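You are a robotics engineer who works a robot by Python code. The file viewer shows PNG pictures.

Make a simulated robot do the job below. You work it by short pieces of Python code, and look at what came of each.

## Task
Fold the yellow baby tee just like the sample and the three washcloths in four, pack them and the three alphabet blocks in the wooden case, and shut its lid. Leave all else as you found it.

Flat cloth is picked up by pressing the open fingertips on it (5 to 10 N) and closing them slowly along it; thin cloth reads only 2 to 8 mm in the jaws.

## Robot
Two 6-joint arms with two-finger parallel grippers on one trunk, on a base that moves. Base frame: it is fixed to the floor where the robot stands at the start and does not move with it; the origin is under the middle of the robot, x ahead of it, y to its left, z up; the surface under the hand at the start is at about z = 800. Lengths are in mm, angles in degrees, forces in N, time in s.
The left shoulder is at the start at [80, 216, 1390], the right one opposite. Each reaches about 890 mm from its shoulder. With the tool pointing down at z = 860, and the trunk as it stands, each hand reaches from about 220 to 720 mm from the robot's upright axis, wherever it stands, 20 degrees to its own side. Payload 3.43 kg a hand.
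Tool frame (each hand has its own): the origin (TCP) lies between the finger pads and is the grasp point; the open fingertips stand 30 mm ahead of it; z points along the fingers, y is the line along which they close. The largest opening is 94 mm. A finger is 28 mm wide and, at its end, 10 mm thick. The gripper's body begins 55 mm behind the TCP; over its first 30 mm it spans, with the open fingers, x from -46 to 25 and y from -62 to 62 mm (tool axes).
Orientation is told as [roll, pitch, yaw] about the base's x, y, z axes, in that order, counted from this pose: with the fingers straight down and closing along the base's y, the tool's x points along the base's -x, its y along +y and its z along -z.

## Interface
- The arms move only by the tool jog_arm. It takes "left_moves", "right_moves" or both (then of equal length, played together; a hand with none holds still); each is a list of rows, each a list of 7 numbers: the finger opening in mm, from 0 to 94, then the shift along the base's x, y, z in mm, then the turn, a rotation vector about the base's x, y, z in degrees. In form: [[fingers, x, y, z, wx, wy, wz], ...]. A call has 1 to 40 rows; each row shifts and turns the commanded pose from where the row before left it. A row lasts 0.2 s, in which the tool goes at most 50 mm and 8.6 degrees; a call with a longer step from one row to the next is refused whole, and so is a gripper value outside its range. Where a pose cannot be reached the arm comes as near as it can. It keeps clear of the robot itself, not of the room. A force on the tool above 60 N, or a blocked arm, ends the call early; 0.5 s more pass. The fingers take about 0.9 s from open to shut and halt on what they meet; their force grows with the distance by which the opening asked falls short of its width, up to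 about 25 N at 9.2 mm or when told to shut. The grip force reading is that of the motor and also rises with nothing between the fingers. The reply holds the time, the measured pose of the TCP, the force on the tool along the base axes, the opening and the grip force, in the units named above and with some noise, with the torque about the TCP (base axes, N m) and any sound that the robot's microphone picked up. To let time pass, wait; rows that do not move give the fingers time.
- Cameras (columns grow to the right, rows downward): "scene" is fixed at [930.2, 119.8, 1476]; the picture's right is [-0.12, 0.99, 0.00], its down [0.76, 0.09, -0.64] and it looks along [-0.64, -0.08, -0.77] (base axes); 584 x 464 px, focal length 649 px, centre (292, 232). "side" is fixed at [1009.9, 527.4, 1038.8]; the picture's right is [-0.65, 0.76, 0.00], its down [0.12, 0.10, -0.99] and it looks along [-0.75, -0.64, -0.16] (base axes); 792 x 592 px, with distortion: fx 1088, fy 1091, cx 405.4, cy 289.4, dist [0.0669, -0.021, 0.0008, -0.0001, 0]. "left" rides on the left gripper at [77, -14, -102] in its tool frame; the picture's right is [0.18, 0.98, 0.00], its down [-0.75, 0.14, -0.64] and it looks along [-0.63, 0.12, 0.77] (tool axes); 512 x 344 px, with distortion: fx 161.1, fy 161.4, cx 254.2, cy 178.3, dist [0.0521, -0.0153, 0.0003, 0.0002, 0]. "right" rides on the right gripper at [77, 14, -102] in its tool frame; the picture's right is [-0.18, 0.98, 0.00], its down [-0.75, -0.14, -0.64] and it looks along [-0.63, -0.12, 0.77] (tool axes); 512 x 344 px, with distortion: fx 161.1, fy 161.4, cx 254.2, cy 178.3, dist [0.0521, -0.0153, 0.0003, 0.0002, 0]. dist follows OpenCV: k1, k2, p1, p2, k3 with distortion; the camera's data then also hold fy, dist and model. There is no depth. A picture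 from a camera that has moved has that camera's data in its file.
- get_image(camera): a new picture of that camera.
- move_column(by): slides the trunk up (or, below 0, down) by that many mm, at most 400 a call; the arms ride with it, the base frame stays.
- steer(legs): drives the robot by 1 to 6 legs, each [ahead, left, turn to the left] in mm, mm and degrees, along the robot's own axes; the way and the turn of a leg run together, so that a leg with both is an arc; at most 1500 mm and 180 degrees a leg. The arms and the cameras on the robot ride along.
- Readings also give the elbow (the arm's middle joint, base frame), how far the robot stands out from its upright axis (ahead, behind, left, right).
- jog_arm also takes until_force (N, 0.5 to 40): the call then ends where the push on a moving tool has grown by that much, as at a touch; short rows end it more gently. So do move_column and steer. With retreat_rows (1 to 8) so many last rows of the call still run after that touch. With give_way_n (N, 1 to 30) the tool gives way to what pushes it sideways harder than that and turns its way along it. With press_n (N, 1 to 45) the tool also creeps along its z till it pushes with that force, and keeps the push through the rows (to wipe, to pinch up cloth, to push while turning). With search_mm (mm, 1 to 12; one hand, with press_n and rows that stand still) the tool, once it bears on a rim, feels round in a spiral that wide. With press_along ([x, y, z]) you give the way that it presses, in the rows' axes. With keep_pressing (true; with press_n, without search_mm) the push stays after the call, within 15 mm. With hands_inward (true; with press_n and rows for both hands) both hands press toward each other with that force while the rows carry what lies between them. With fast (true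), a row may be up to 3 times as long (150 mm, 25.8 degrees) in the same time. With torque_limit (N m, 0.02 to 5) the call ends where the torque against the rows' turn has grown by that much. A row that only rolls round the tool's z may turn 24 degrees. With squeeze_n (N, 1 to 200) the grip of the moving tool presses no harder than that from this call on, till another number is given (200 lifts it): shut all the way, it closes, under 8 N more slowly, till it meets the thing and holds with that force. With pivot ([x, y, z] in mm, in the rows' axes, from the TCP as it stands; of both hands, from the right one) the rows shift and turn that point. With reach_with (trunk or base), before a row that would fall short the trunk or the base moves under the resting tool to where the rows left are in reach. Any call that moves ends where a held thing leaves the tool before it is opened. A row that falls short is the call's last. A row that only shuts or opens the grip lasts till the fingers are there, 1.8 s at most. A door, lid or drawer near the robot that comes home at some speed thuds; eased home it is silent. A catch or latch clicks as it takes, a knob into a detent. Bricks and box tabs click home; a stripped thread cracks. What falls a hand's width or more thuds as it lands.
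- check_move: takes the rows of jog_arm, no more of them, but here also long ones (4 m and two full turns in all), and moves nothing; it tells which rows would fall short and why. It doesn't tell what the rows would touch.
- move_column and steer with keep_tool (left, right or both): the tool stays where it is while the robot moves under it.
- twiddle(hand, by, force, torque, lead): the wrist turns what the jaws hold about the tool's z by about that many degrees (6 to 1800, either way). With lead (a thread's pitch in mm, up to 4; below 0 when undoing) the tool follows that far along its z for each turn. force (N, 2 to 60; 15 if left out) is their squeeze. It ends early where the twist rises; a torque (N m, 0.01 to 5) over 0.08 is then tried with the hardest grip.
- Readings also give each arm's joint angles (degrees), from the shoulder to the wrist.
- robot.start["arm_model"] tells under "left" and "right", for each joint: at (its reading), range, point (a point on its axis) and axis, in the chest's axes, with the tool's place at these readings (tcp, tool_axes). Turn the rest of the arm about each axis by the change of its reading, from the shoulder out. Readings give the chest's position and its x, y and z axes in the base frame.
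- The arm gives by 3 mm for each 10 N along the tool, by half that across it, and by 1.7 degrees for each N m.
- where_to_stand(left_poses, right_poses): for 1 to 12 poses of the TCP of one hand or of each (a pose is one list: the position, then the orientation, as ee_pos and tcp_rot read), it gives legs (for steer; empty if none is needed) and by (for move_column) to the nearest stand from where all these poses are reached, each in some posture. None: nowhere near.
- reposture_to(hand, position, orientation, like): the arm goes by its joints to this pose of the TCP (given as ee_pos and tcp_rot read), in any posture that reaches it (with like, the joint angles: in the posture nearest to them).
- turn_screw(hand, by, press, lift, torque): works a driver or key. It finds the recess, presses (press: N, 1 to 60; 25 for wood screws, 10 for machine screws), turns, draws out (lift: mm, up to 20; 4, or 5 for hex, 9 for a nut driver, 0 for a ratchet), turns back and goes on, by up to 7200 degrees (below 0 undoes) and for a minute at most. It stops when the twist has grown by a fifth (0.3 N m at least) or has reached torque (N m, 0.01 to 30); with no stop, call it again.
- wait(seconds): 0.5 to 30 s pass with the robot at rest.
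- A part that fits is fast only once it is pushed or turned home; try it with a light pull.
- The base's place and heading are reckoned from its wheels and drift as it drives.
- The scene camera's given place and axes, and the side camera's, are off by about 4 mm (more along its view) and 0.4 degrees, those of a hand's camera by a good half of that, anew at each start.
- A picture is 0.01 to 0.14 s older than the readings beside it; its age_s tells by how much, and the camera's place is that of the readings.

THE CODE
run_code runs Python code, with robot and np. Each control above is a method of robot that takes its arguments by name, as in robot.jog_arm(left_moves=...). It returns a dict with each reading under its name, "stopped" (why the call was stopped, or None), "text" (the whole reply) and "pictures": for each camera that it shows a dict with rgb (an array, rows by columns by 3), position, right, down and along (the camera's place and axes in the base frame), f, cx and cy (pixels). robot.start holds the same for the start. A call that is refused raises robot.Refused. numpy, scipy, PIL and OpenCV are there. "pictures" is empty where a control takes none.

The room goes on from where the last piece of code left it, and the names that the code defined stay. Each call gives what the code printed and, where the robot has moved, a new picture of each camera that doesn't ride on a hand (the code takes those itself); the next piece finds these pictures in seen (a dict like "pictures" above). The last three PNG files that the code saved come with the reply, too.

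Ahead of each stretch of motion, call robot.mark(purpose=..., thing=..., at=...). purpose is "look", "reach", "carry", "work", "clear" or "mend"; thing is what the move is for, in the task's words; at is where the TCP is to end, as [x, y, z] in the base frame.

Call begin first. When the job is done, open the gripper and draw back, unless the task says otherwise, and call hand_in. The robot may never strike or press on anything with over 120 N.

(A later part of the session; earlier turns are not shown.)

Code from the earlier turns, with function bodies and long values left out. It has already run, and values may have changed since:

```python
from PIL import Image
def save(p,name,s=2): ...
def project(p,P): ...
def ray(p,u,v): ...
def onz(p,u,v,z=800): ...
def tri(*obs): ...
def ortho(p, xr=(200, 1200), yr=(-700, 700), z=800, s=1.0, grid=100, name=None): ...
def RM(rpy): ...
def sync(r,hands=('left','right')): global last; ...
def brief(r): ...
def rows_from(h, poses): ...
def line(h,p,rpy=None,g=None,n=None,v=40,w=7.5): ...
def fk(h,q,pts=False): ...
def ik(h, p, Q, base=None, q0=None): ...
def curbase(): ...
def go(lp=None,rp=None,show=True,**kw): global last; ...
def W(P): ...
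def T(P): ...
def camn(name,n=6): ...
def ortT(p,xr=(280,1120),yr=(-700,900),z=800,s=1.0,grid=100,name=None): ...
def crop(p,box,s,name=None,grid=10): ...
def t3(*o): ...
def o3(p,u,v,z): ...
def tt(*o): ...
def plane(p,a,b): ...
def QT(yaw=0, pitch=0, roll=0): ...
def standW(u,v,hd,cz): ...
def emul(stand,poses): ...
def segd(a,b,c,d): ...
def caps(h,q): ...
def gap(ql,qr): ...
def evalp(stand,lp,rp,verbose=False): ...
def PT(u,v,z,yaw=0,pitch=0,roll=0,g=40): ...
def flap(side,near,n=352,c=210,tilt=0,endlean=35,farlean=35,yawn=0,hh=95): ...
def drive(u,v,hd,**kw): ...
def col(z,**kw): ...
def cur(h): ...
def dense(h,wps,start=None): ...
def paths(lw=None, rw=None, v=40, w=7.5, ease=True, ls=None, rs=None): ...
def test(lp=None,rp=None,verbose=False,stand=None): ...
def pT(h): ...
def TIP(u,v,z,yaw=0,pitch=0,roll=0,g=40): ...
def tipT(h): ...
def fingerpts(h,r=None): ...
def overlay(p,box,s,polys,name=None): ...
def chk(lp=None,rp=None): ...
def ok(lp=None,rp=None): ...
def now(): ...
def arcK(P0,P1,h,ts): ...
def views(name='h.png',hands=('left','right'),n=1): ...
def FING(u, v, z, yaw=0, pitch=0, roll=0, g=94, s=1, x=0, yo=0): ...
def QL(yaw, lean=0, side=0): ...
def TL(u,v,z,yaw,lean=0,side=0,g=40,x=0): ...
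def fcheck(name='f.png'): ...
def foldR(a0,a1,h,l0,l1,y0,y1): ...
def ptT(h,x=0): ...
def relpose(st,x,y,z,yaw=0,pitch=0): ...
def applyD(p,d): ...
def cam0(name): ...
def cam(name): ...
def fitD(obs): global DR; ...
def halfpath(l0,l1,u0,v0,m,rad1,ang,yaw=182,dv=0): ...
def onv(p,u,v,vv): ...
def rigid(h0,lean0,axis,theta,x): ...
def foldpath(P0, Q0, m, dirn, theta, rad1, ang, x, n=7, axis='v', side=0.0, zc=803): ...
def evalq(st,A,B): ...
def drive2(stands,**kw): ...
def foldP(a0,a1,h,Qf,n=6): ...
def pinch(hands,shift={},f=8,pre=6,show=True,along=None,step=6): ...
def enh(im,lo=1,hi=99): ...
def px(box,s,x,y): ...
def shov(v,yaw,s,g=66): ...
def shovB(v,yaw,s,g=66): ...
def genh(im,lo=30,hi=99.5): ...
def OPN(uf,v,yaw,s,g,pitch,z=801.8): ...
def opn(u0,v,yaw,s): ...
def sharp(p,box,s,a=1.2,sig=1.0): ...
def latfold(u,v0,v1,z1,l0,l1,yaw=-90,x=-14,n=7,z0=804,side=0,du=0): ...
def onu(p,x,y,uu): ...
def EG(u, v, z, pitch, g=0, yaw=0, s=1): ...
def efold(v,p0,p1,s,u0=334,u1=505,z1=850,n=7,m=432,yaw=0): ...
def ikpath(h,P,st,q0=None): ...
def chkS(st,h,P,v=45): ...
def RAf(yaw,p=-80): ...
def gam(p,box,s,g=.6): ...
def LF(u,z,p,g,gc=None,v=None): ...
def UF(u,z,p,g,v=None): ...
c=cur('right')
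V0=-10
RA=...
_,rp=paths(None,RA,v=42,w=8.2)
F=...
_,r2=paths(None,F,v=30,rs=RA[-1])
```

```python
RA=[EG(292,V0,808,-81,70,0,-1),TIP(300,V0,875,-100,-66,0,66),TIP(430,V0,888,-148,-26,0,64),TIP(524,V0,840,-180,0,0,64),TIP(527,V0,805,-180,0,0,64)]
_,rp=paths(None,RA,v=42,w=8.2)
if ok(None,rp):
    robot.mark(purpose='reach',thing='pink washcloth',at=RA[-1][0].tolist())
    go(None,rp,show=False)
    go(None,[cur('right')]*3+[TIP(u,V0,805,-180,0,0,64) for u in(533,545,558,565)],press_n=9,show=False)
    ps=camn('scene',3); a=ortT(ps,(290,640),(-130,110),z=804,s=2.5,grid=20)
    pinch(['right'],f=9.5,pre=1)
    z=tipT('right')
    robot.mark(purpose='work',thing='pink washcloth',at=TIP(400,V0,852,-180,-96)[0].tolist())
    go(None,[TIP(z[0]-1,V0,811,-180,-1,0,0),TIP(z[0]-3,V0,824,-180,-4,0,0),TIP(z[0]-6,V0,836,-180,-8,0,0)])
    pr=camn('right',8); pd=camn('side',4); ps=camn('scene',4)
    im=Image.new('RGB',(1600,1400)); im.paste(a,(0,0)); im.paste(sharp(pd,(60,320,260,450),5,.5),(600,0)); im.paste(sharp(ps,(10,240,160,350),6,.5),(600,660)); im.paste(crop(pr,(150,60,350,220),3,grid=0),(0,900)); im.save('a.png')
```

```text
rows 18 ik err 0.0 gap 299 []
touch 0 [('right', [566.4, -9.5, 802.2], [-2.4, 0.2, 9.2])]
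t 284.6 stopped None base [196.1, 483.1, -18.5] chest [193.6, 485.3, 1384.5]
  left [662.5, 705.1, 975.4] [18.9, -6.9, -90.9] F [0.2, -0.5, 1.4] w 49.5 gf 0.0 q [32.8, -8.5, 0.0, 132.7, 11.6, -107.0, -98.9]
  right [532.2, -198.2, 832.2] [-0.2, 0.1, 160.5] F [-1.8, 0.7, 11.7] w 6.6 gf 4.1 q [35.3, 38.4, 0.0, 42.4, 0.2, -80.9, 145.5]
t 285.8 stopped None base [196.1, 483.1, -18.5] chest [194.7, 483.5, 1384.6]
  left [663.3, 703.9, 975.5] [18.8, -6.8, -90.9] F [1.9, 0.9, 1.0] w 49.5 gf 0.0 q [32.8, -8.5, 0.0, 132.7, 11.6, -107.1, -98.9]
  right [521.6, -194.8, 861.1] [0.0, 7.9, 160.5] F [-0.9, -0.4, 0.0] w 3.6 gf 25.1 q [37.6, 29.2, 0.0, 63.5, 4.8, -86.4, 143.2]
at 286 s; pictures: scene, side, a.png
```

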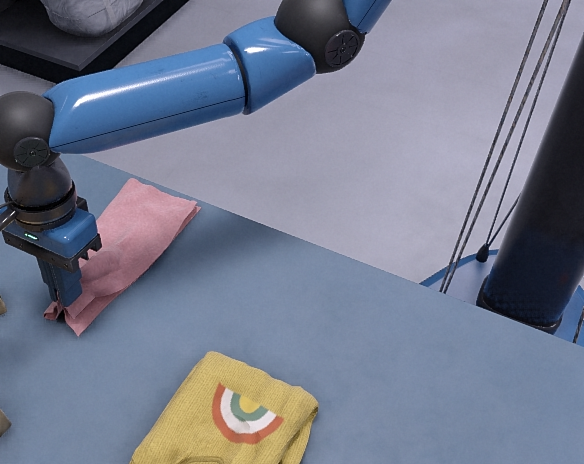

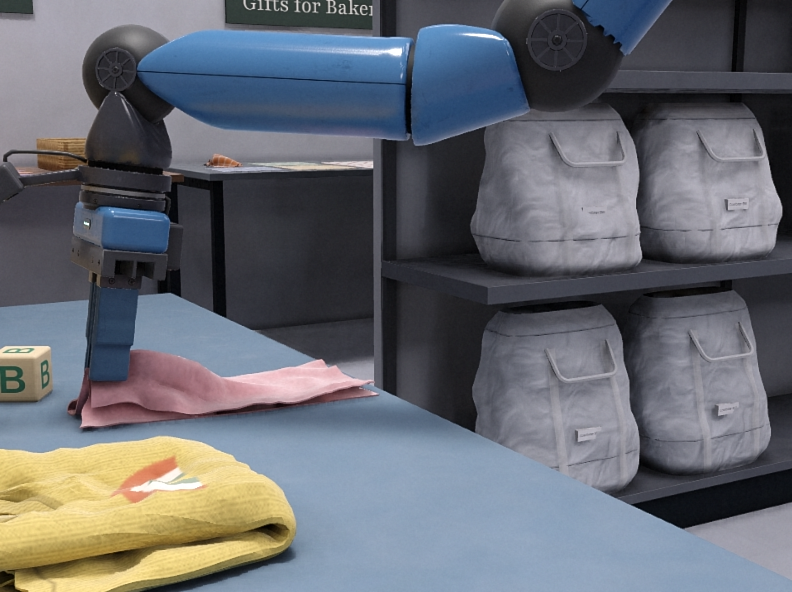

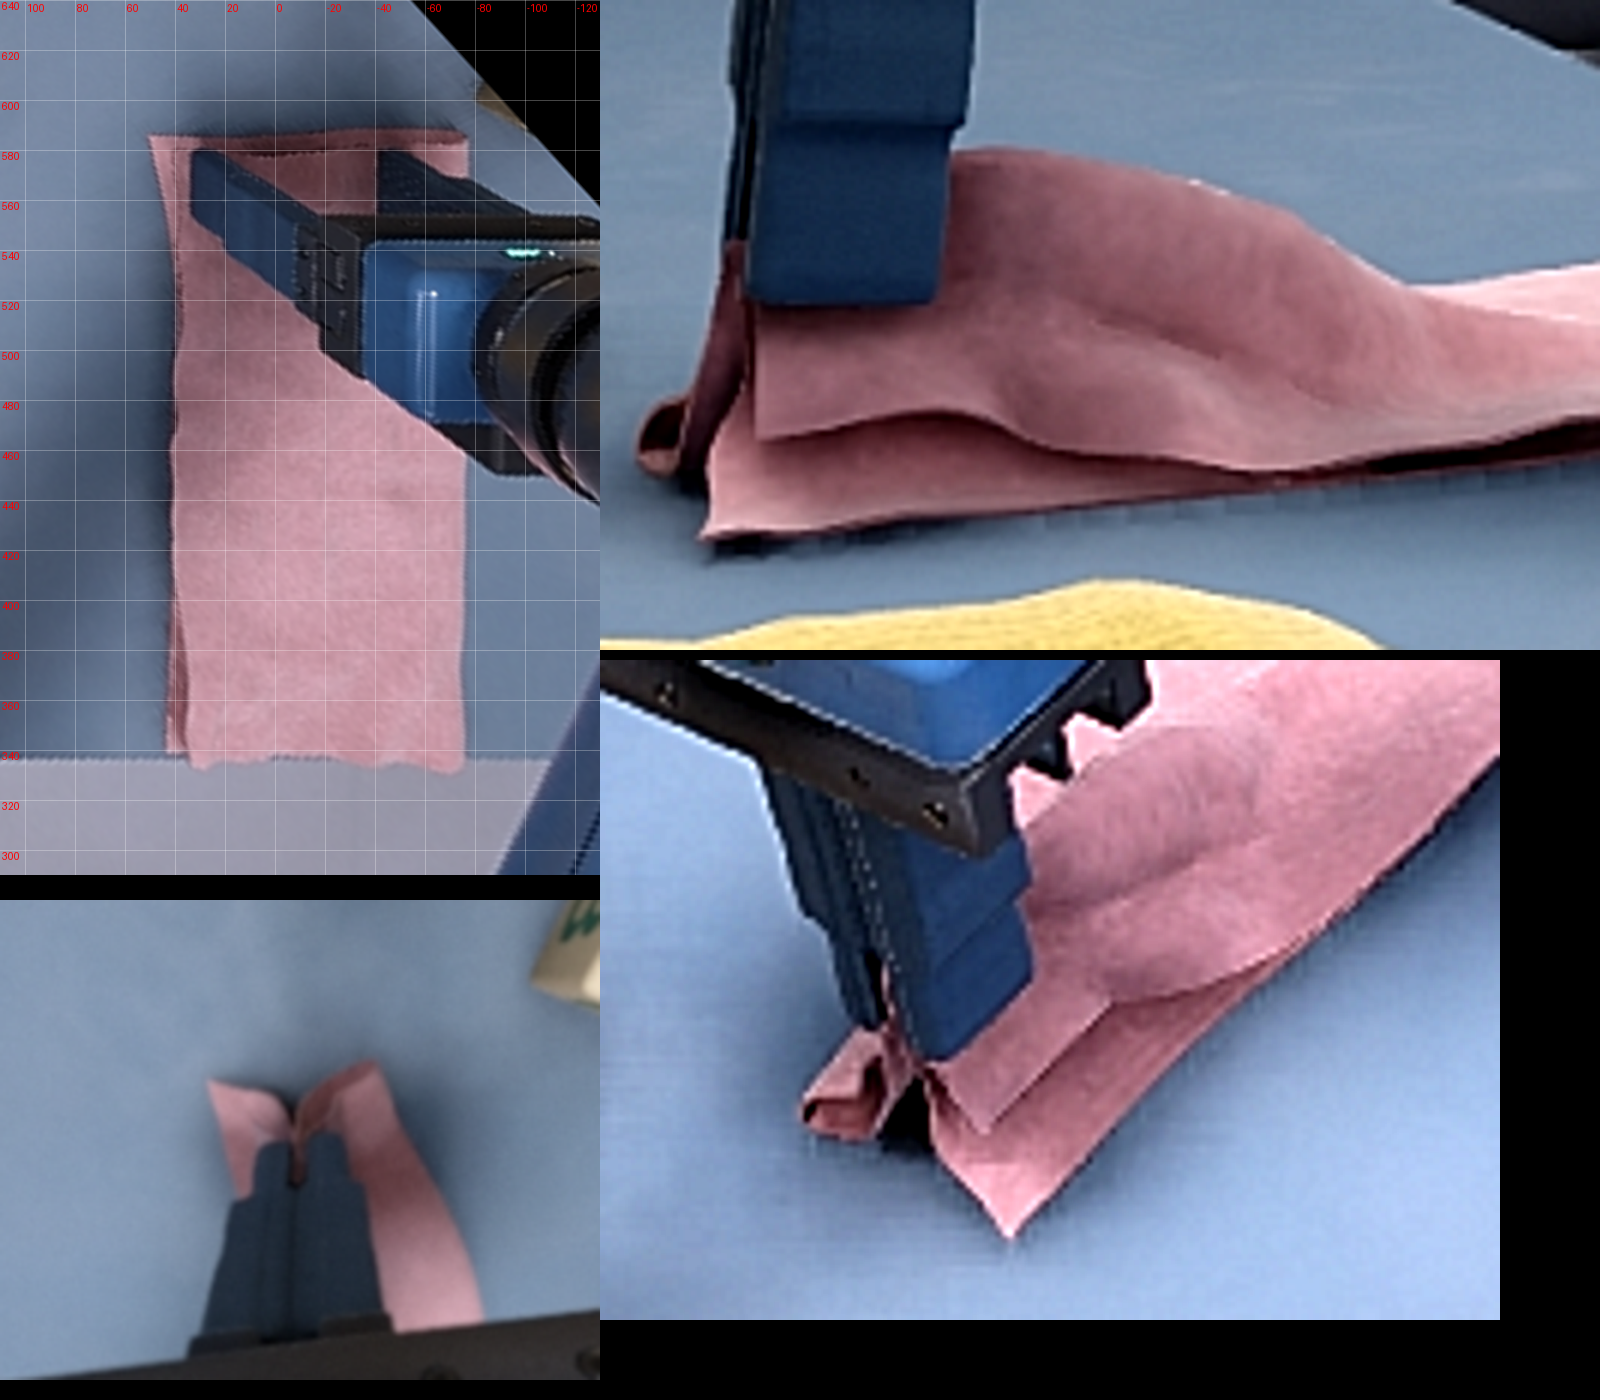

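```python
go(None,[TIP(557,V0,845,-180,-12,0,0),TIP(551,V0,858,-180,-17,0,0),TIP(545,V0,867,-180,-22,0,0)])
pr=camn('right',8); pd=camn('side',4); ps=camn('scene',4)
im=Image.new('RGB',(1600,1400)); im.paste(sharp(pd,(60,310,260,440),5,.5),(600,0)); im.paste(sharp(ps,(10,230,160,340),6,.5),(600,660)); im.paste(sharp(pr,(190,60,310,220),5),(0,0)); im.save('a.png')
```

```text
t 286.9 stopped None base [196.0, 483.2, -18.5] chest [194.2, 484.0, 1384.6]
  left [662.9, 704.3, 975.6] [18.8, -6.8, -90.9] F [1.1, 0.7, 0.7] w 49.5 gf 0.0 q [32.8, -8.5, 0.0, 132.7, 11.6, -107.1, -98.9]
  right [498.6, -186.8, 890.6] [-0.1, 22.2, 160.5] F [-2.0, 0.8, 1.0] w 3.6 gf 25.3 q [43.0, 19.1, 0.0, 82.3, 14.8, -84.8, 138.7]
at 287 s; pictures: scene, side, a.png
```

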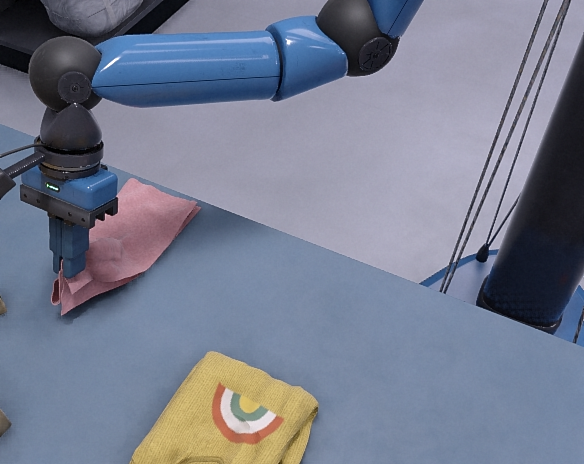

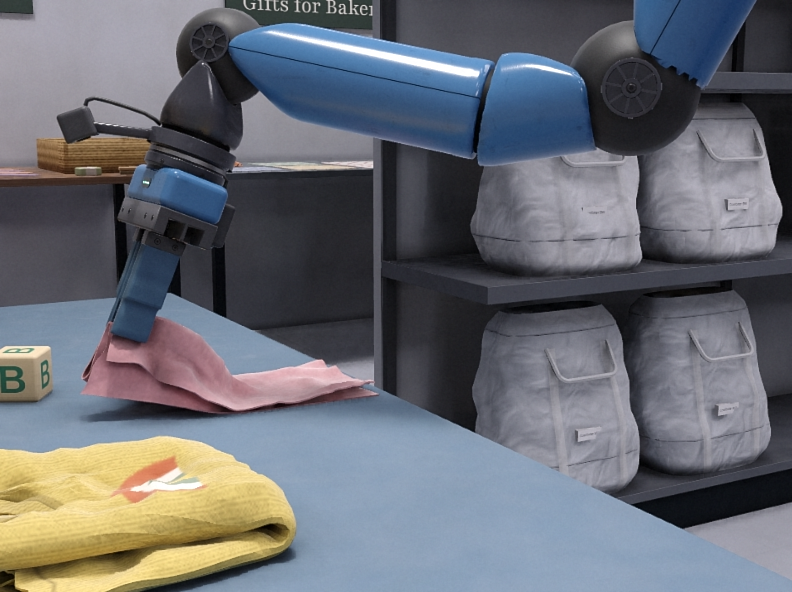

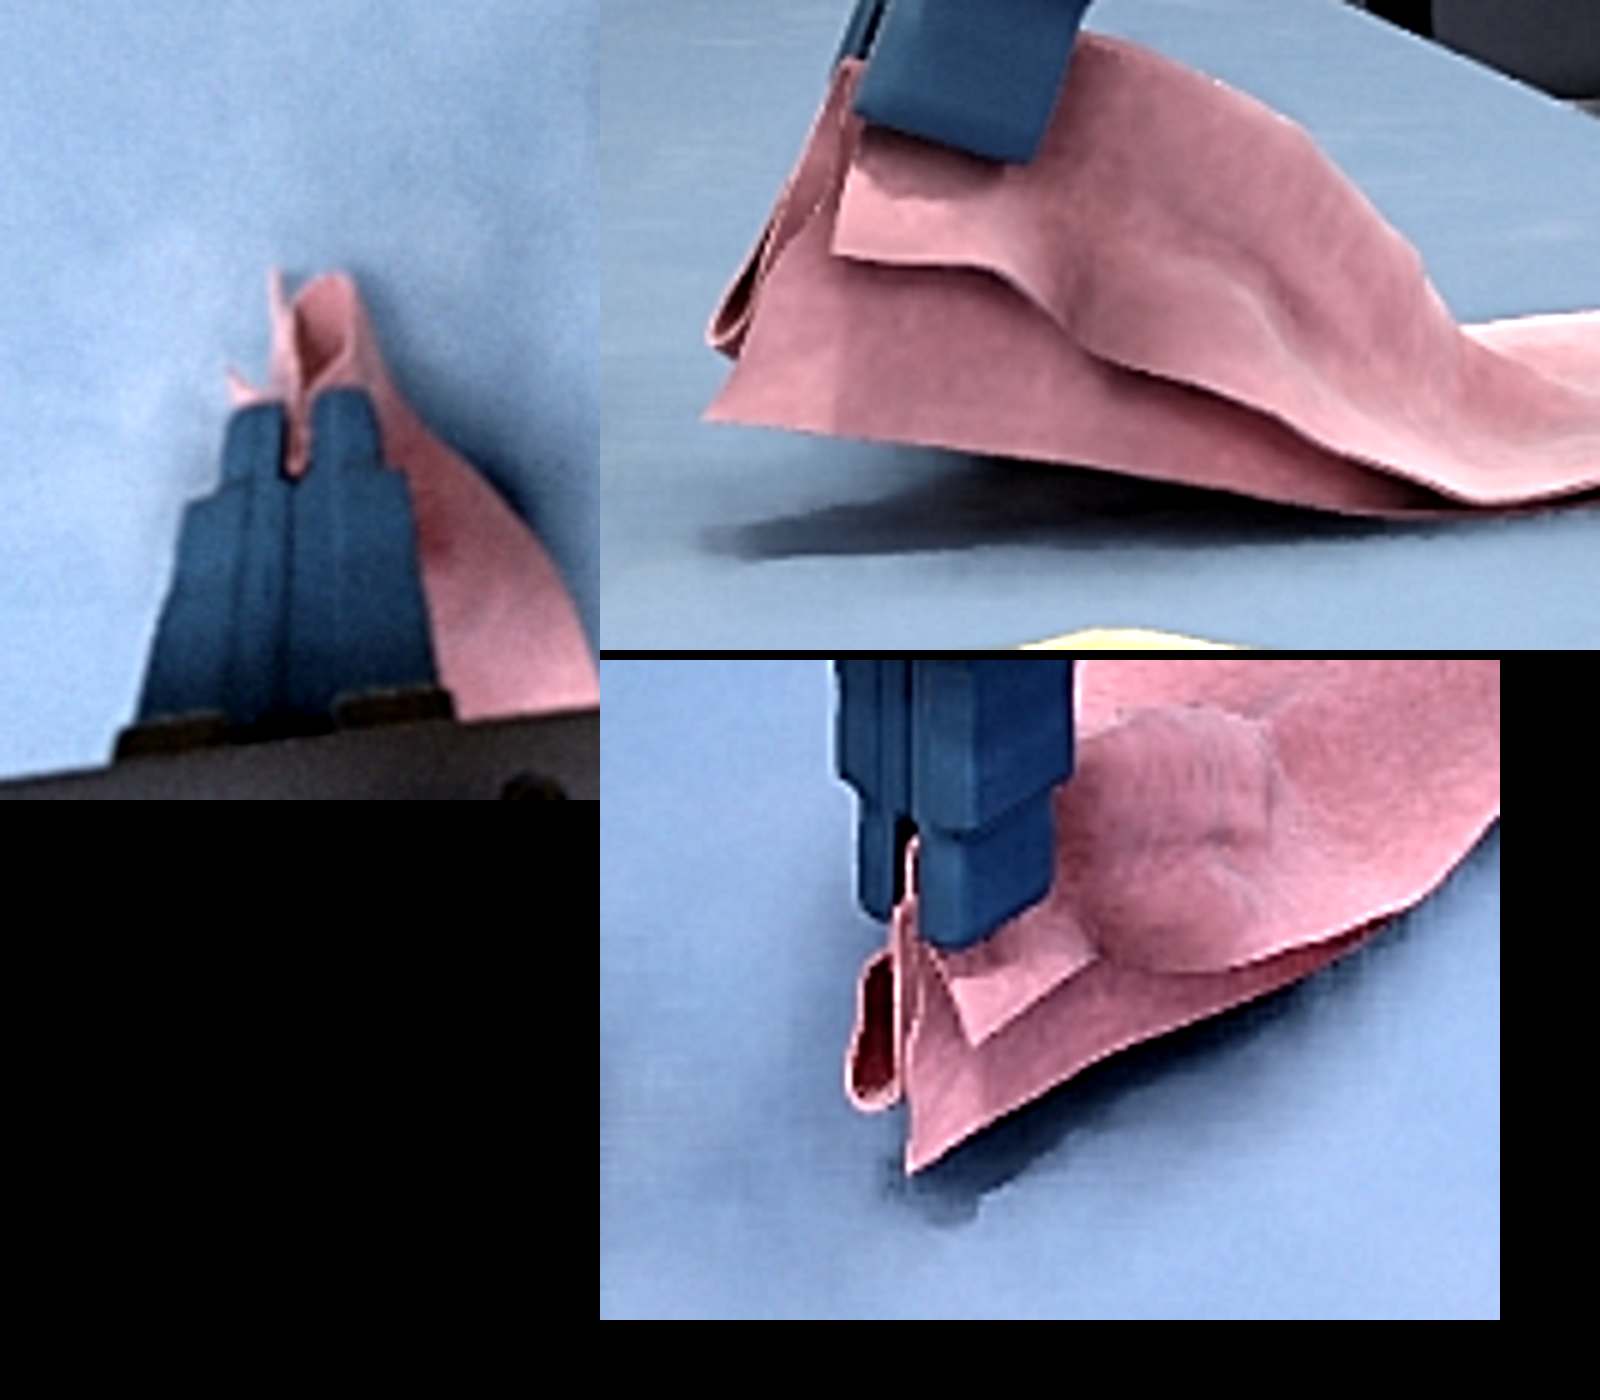

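```python
F=[TIP(u,V0,z,-180,p,0,0) for u,z,p in[(515,893,-40),(470,900,-60),(430,884,-80),(404,856,-96)]]
_,rp=paths(None,F,v=26,w=7.5)
if ok(None,rp):
    go(None,rp)
    pr=camn('right',8); pd=camn('side',4); ps=camn('scene',4)
    im=Image.new('RGB',(1600,1400)); im.paste(sharp(pd,(200,300,400,430),5,.5),(600,0)); im.paste(sharp(ps,(70,160,220,280),6,.5),(600,660)); im.paste(sharp(pr,(190,60,310,220),5),(0,0)); im.paste(ortT(ps,(290,530),(-130,110),z=804,s=2.5,grid=20),(0,800)); im.save('a.png')
```

```text
rows 11 ik err 0.0 gap 321 []
t 289.8 stopped None base [196.1, 483.1, -18.5] chest [194.2, 484.7, 1384.6]
  left [663.0, 704.7, 975.4] [18.8, -6.8, -90.9] F [2.4, 0.4, 0.9] w 49.5 gf 0.0 q [32.8, -8.5, 0.0, 132.7, 11.6, -107.0, -98.9]
  right [347.9, -134.0, 848.0] [-178.0, 84.0, -17.2] F [-1.4, 1.6, 4.7] w 3.6 gf 25.0 q [79.5, 6.3, 0.0, 51.1, 101.1, -84.0, 56.5]
at 290 s; pictures: scene, side, a.png
```

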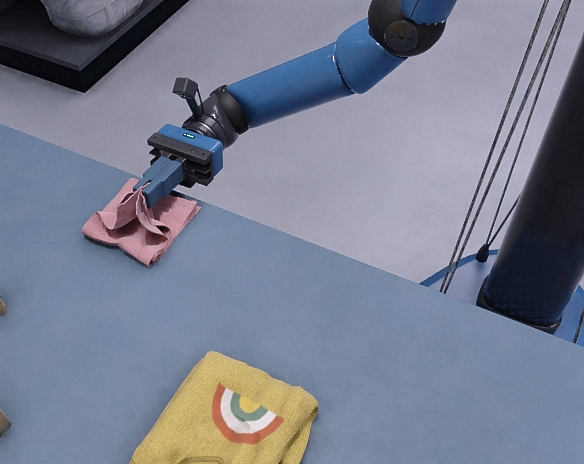

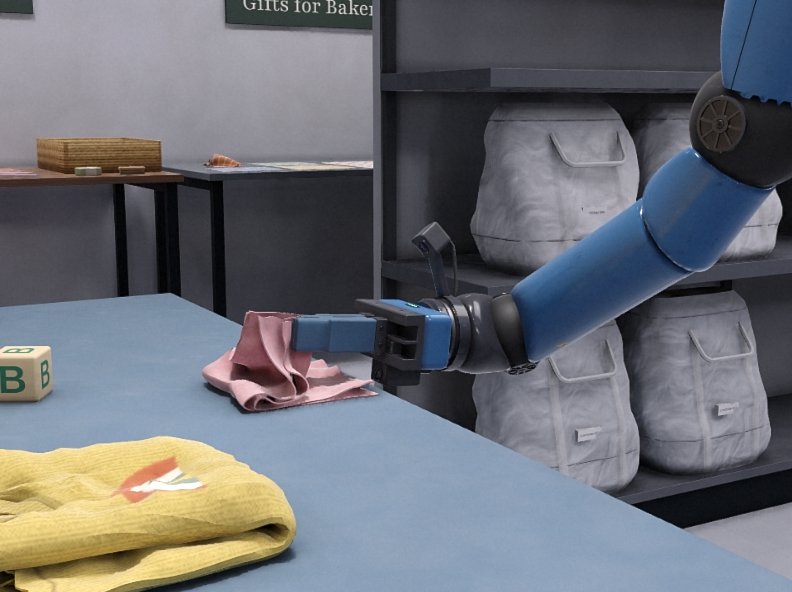

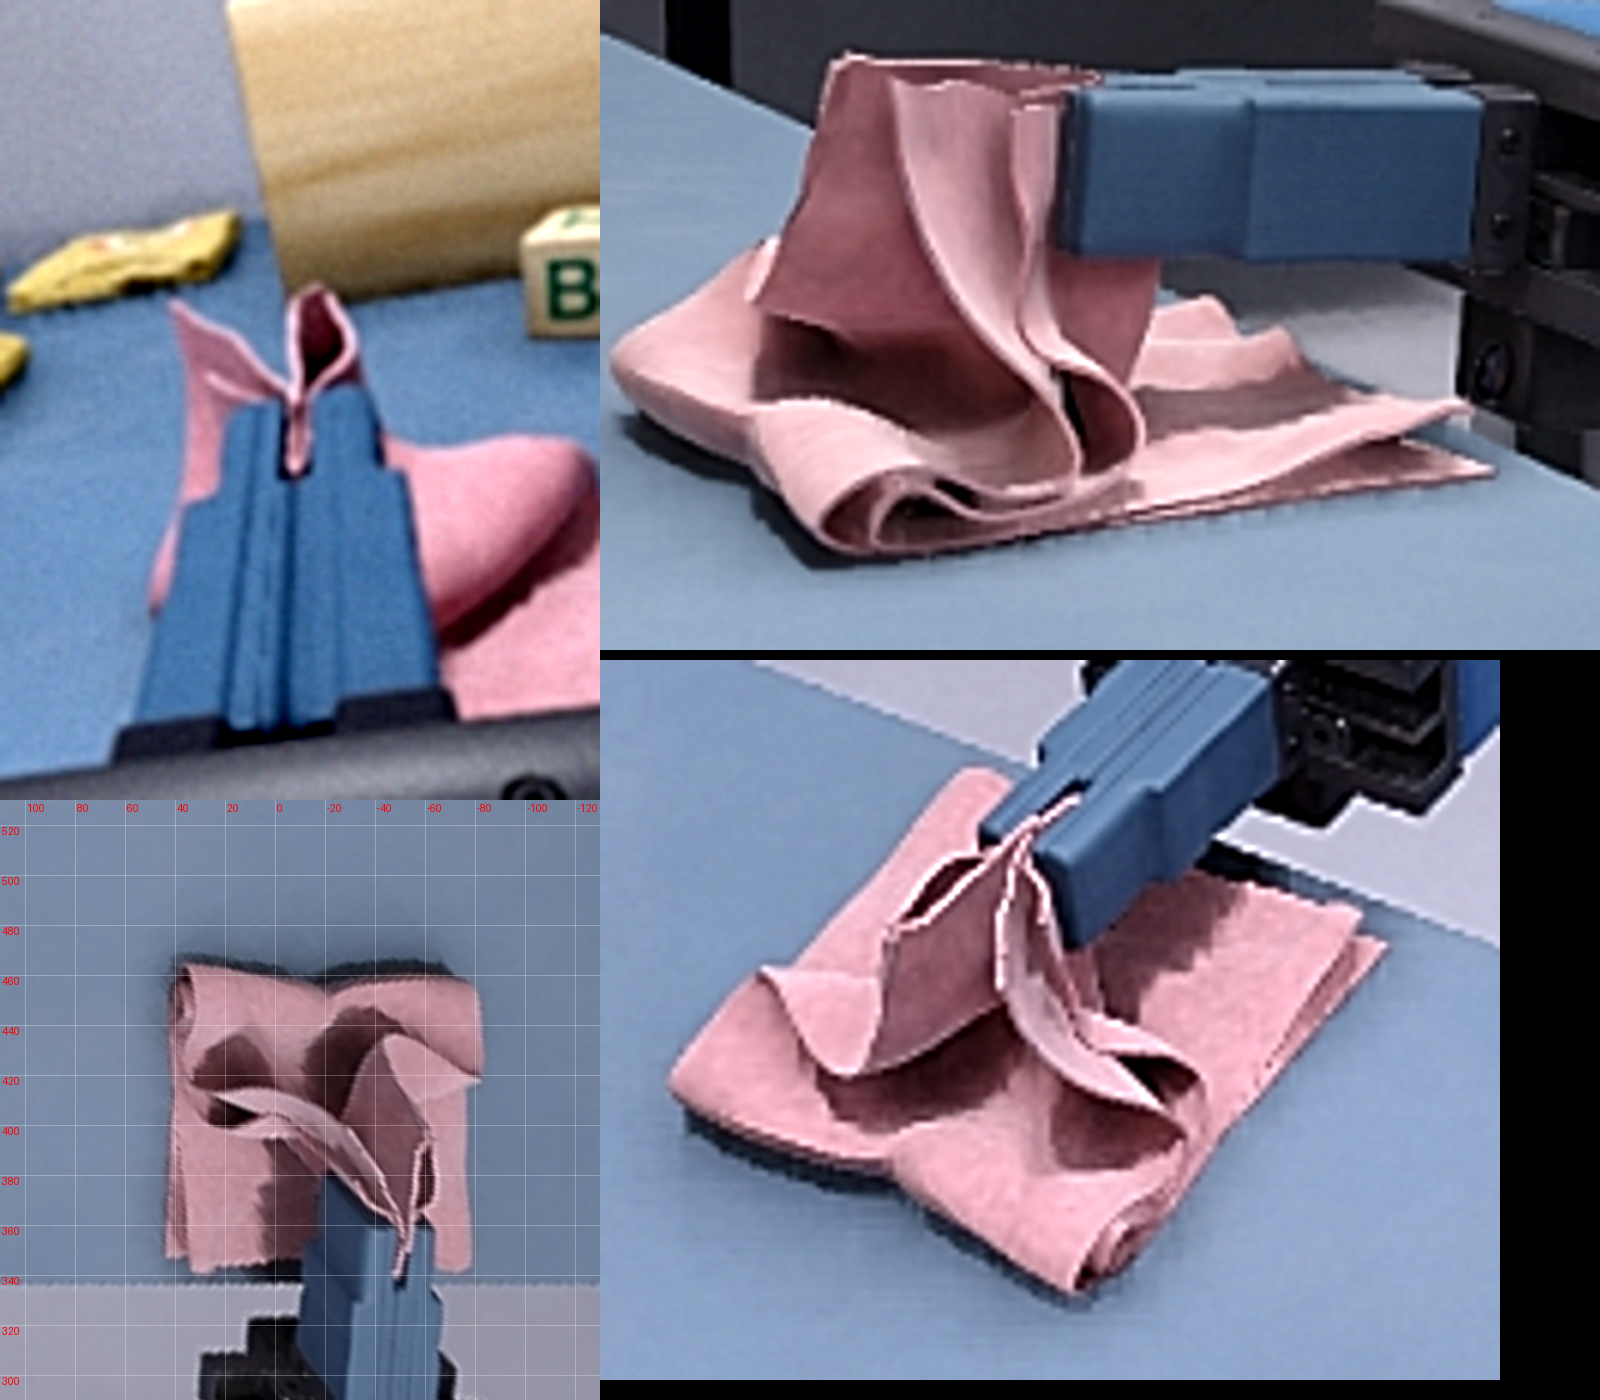

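```python
rp=[TIP(u,V0,z,-180,p,0,g) for u,z,p,g in[(399,850,-99,0),(393,843,-102,0),(391,841,-102,14),(389,841,-102,34),(384,842,-101,56),(372,844,-100,70),(350,848,-97,70),(326,856,-92,70),(308,866,-86,70)]]
if ok(None,rp):
    robot.mark(purpose='clear',thing='pink washcloth',at=rp[-1][0].tolist())
    go(None,rp,show=False)
    pr=camn('right',8); pd=camn('side',4); ps=camn('scene',4)
    im=Image.new('RGB',(1600,1400)); im.paste(sharp(pd,(200,300,400,430),5,.5),(600,0)); im.paste(sharp(ps,(70,160,220,280),6,.5),(600,660)); im.paste(crop(pr,(150,40,350,220),3,grid=0),(0,0)); im.paste(ortT(ps,(290,530),(-130,110),z=804,s=2.5,grid=20),(0,800)); im.save('a.png')
```

```text
rows 9 ik err 0.0 gap 321 []
at 292 s; pictures: scene, side, a.png
```

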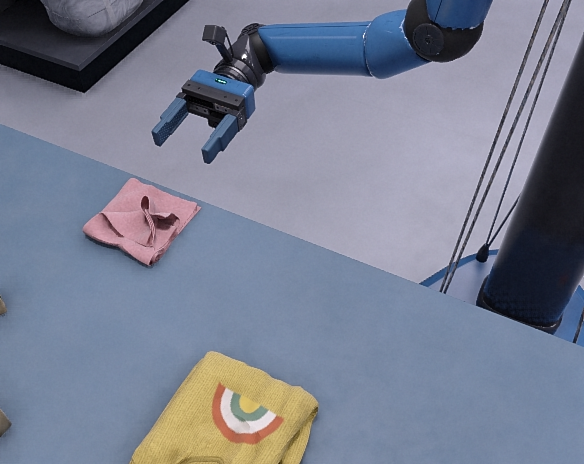

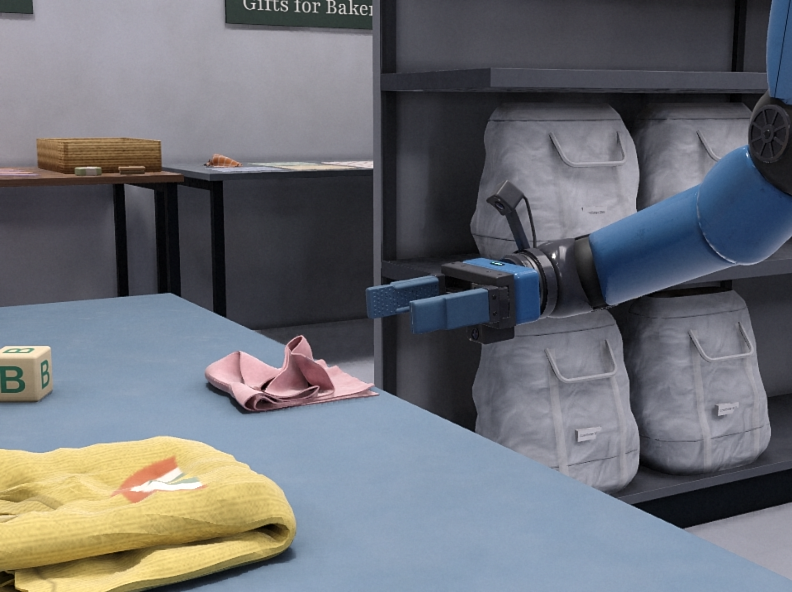

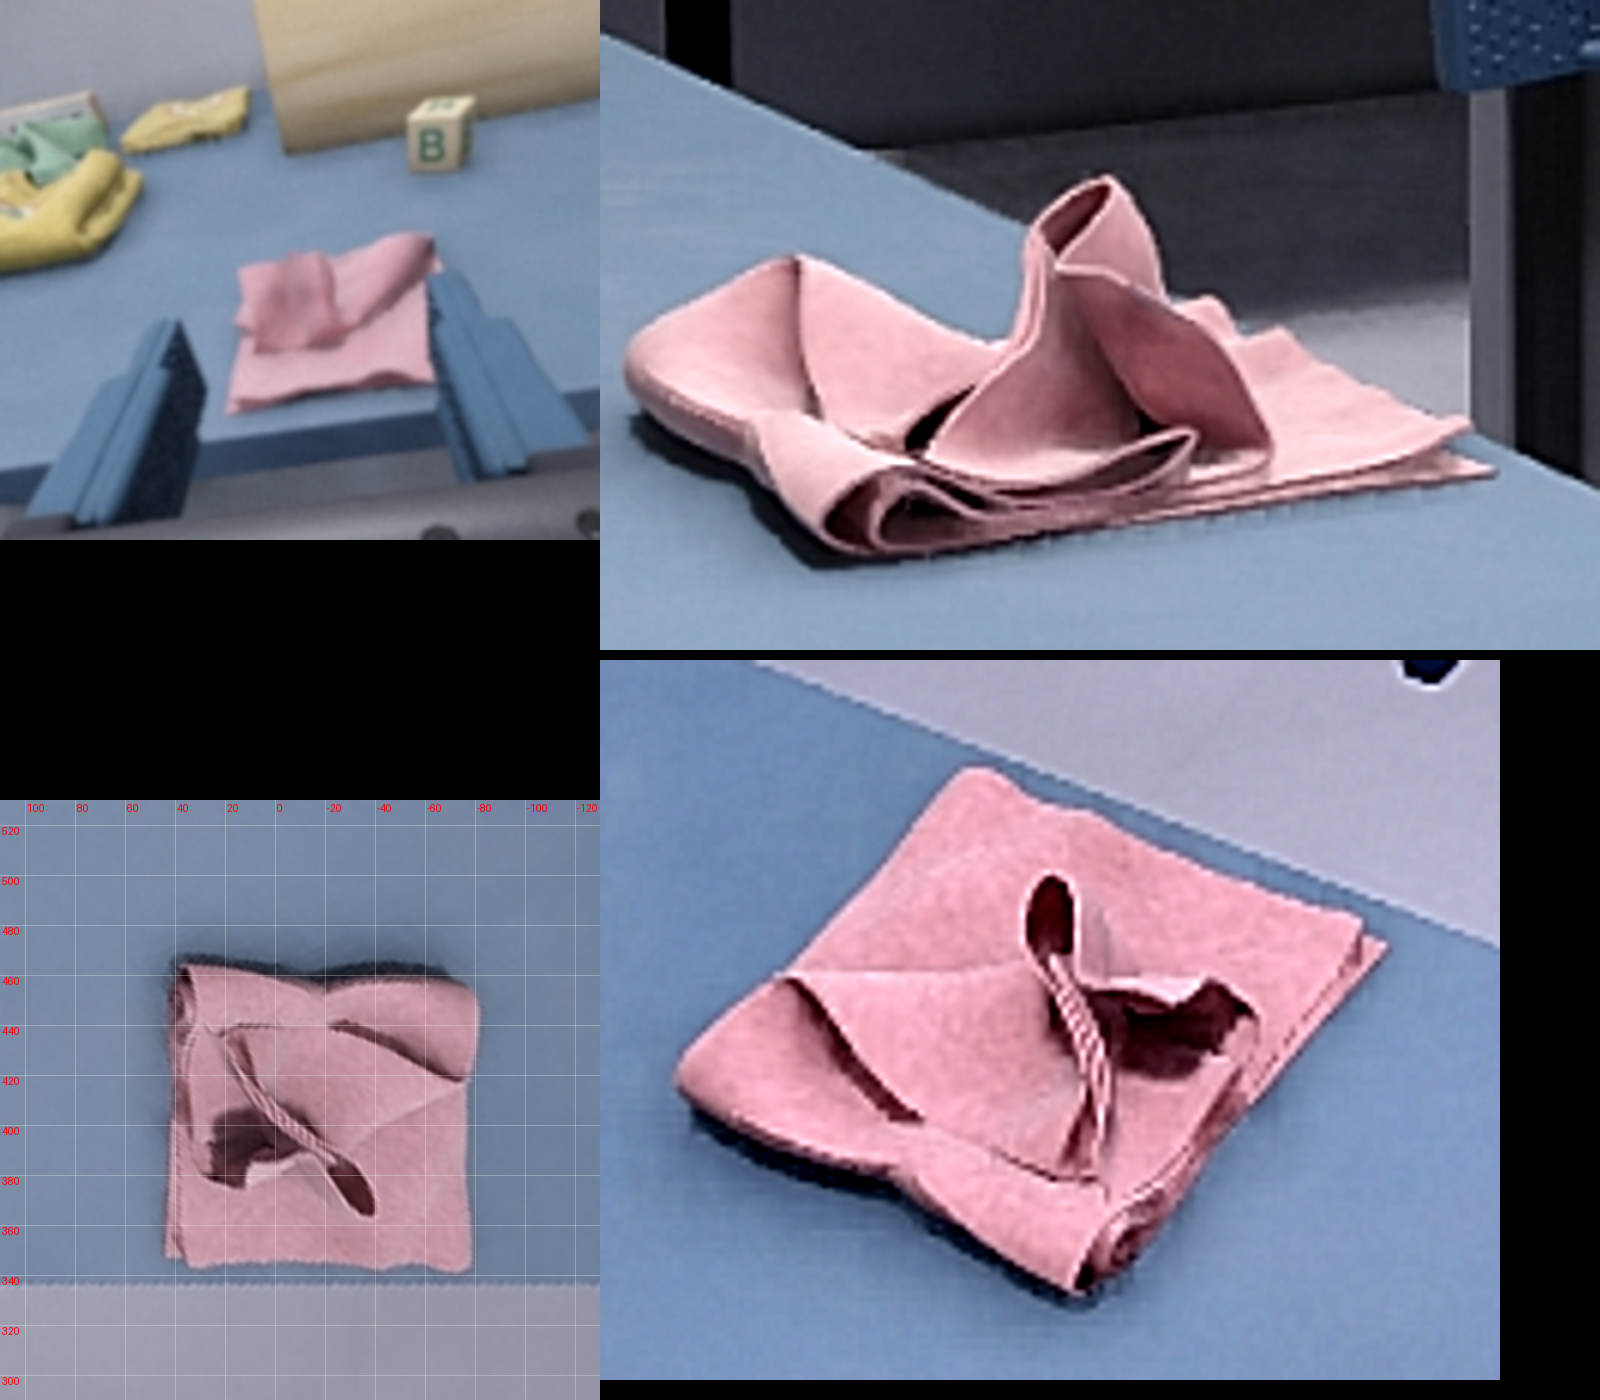

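```python
V0=-17
RA=[TIP(370,V0,886,-180,-50,0,70),TIP(450,V0,868,-180,-10,0,70),TIP(458,V0,835,-180,0,0,70),TIP(458,V0,808,-180,0,0,70)]
_,rp=paths(None,RA,v=40,w=8.2)
r2=[RA[-1]]*3+paths(None,[TIP(352,V0,808,-180,0,0,70)],v=26,rs=RA[-1])[1]
if ok(None,rp+r2):
    robot.mark(purpose='mend',thing='pink washcloth',at=r2[-1][0].tolist())
    go(None,rp,show=False); go(None,r2,press_n=8); print(tipT('right'))
    pr=camn('right',8); pd=camn('side',4); ps=camn('scene',4)
    im=Image.new('RGB',(1600,1400)); im.paste(sharp(pd,(250,320,450,450),5,.5),(600,0)); im.paste(sharp(ps,(90,140,240,260),6,.5),(600,660)); im.paste(crop(pr,(150,40,350,220),3,grid=0),(0,0)); im.save('a.png')
```

```text
rows 22 ik err 0.0 gap 319 []
t 297.7 stopped None base [196.0, 483.1, -18.5] chest [194.1, 485.1, 1384.6]
  left [662.8, 705.1, 975.3] [18.8, -6.9, -90.9] F [1.2, -0.4, 0.5] w 49.5 gf 0.0 q [32.8, -8.6, 0.0, 132.7, 11.6, -107.0, -98.9]
  right [326.3, -133.9, 834.5] [0.0, 0.0, 160.2] F [2.9, -1.9, 11.4] w 70.5 gf 0.0 q [53.6, 8.3, 0.0, 89.7, 0.1, -98.1, 127.6]
[352.3 -17.3 804.5]
at 300 s; pictures: scene, side, a.png
```

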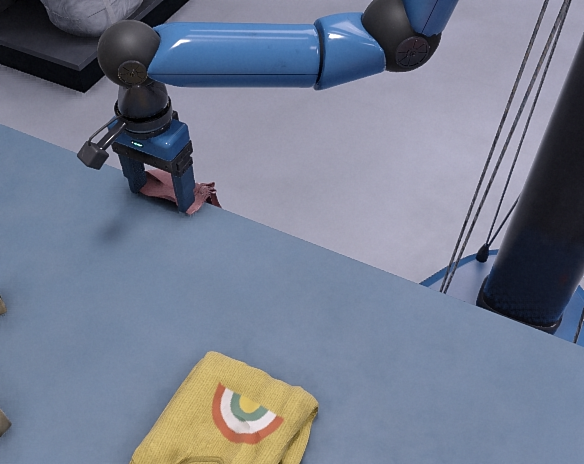

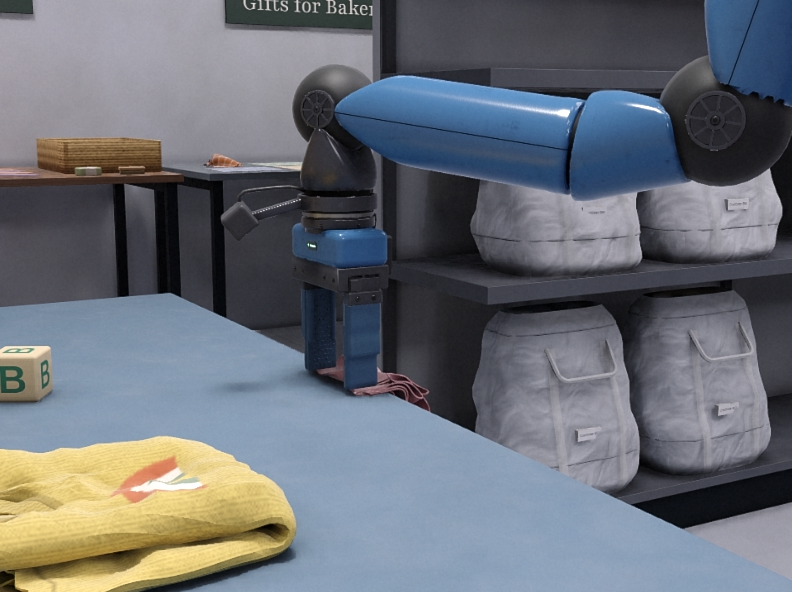

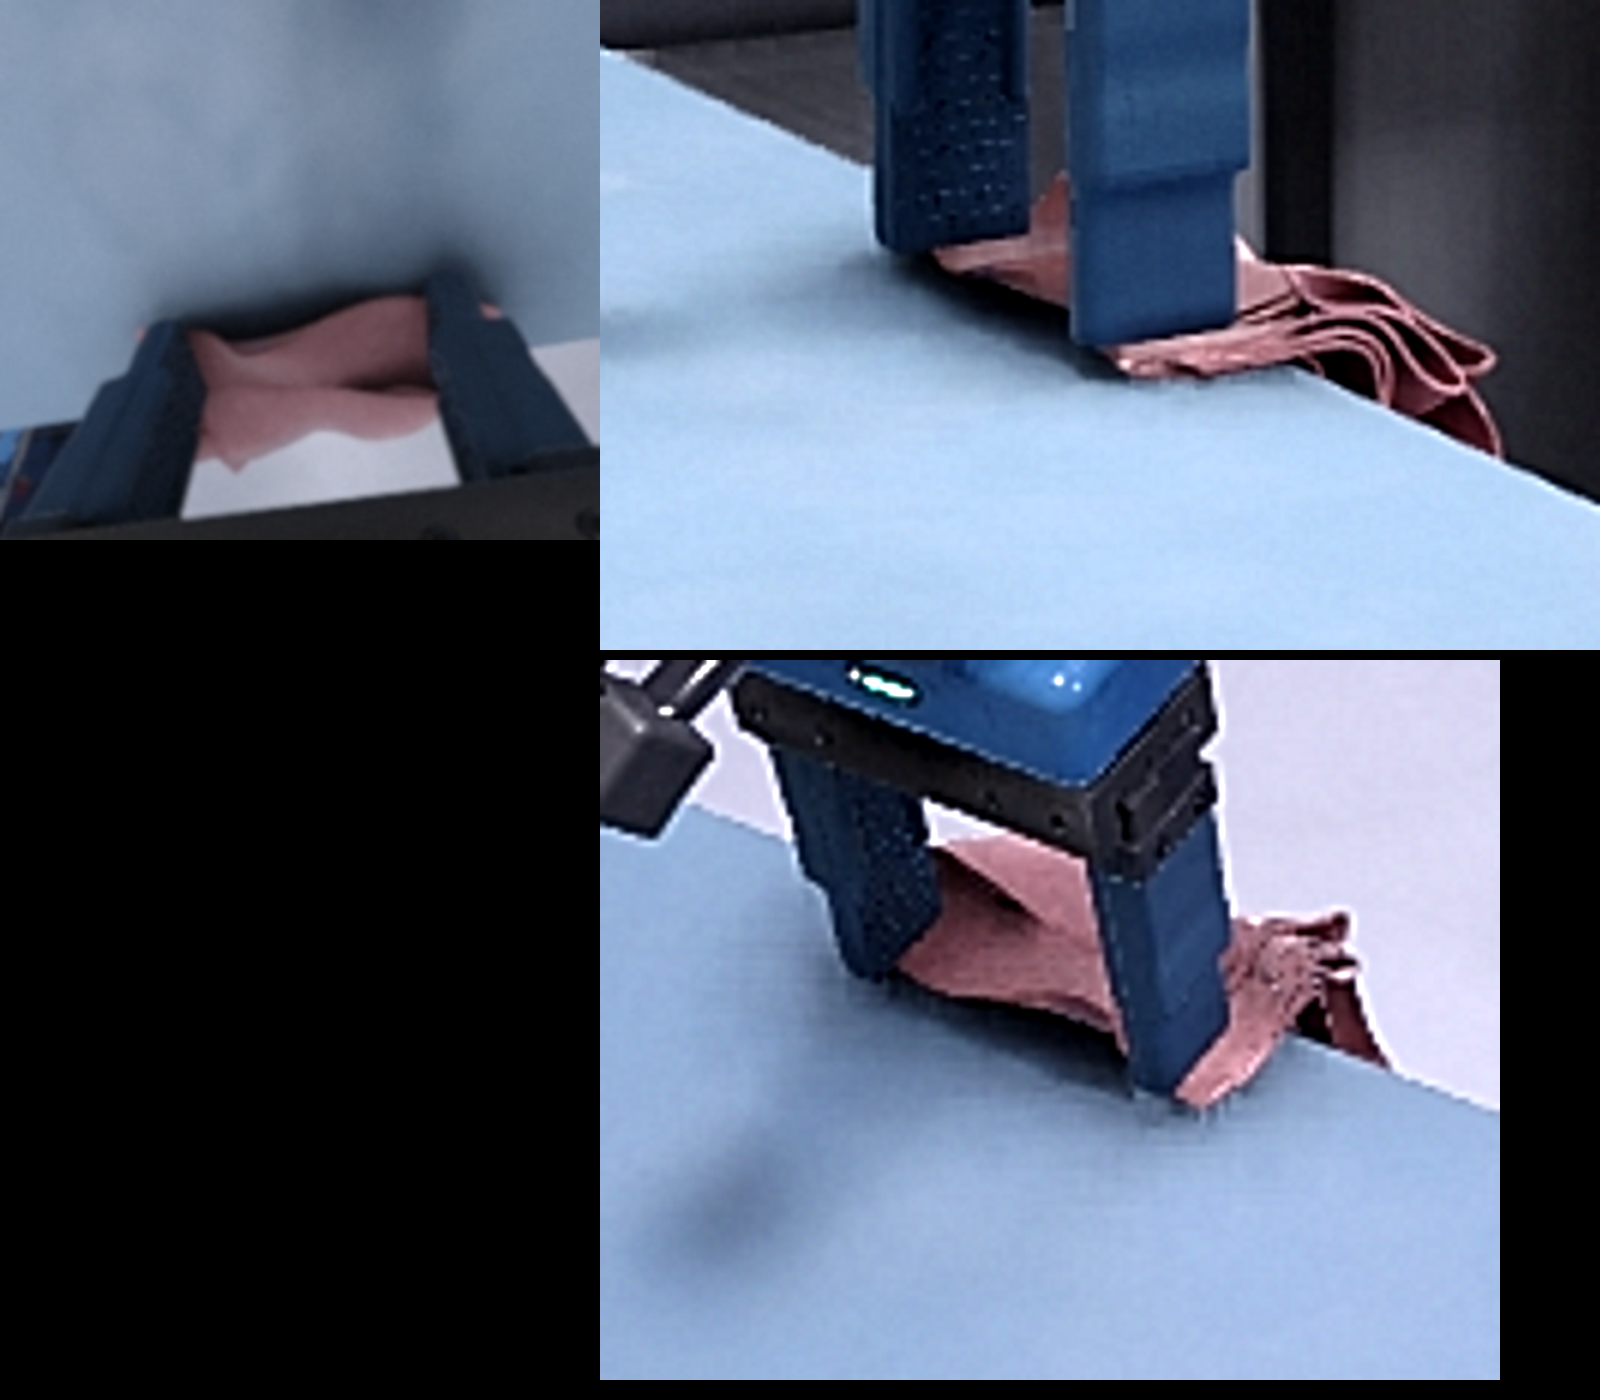

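```python
pr=camn('right',16); pd=camn('side',16); ps=camn('scene',16); pl=camn('left',16)
uv=project(pl,W(np.array([325,-17,780.])));print(uv)
im=Image.new('RGB',(1600,1400)); im.paste(gam(pd,(330,350,440,420),14,.8),(0,0)); im.paste(gam(pr,(190,120,320,205),5,.7),(0,980)); im.paste(gam(pl,(int(uv[0])-20,int(uv[1])-20,int(uv[0])+20,int(uv[1])+20),10,.8),(700,990)); im.save('a.png')
```

```text
[121.6849004  280.55524375]
at 300 s; pictures: a.png
```

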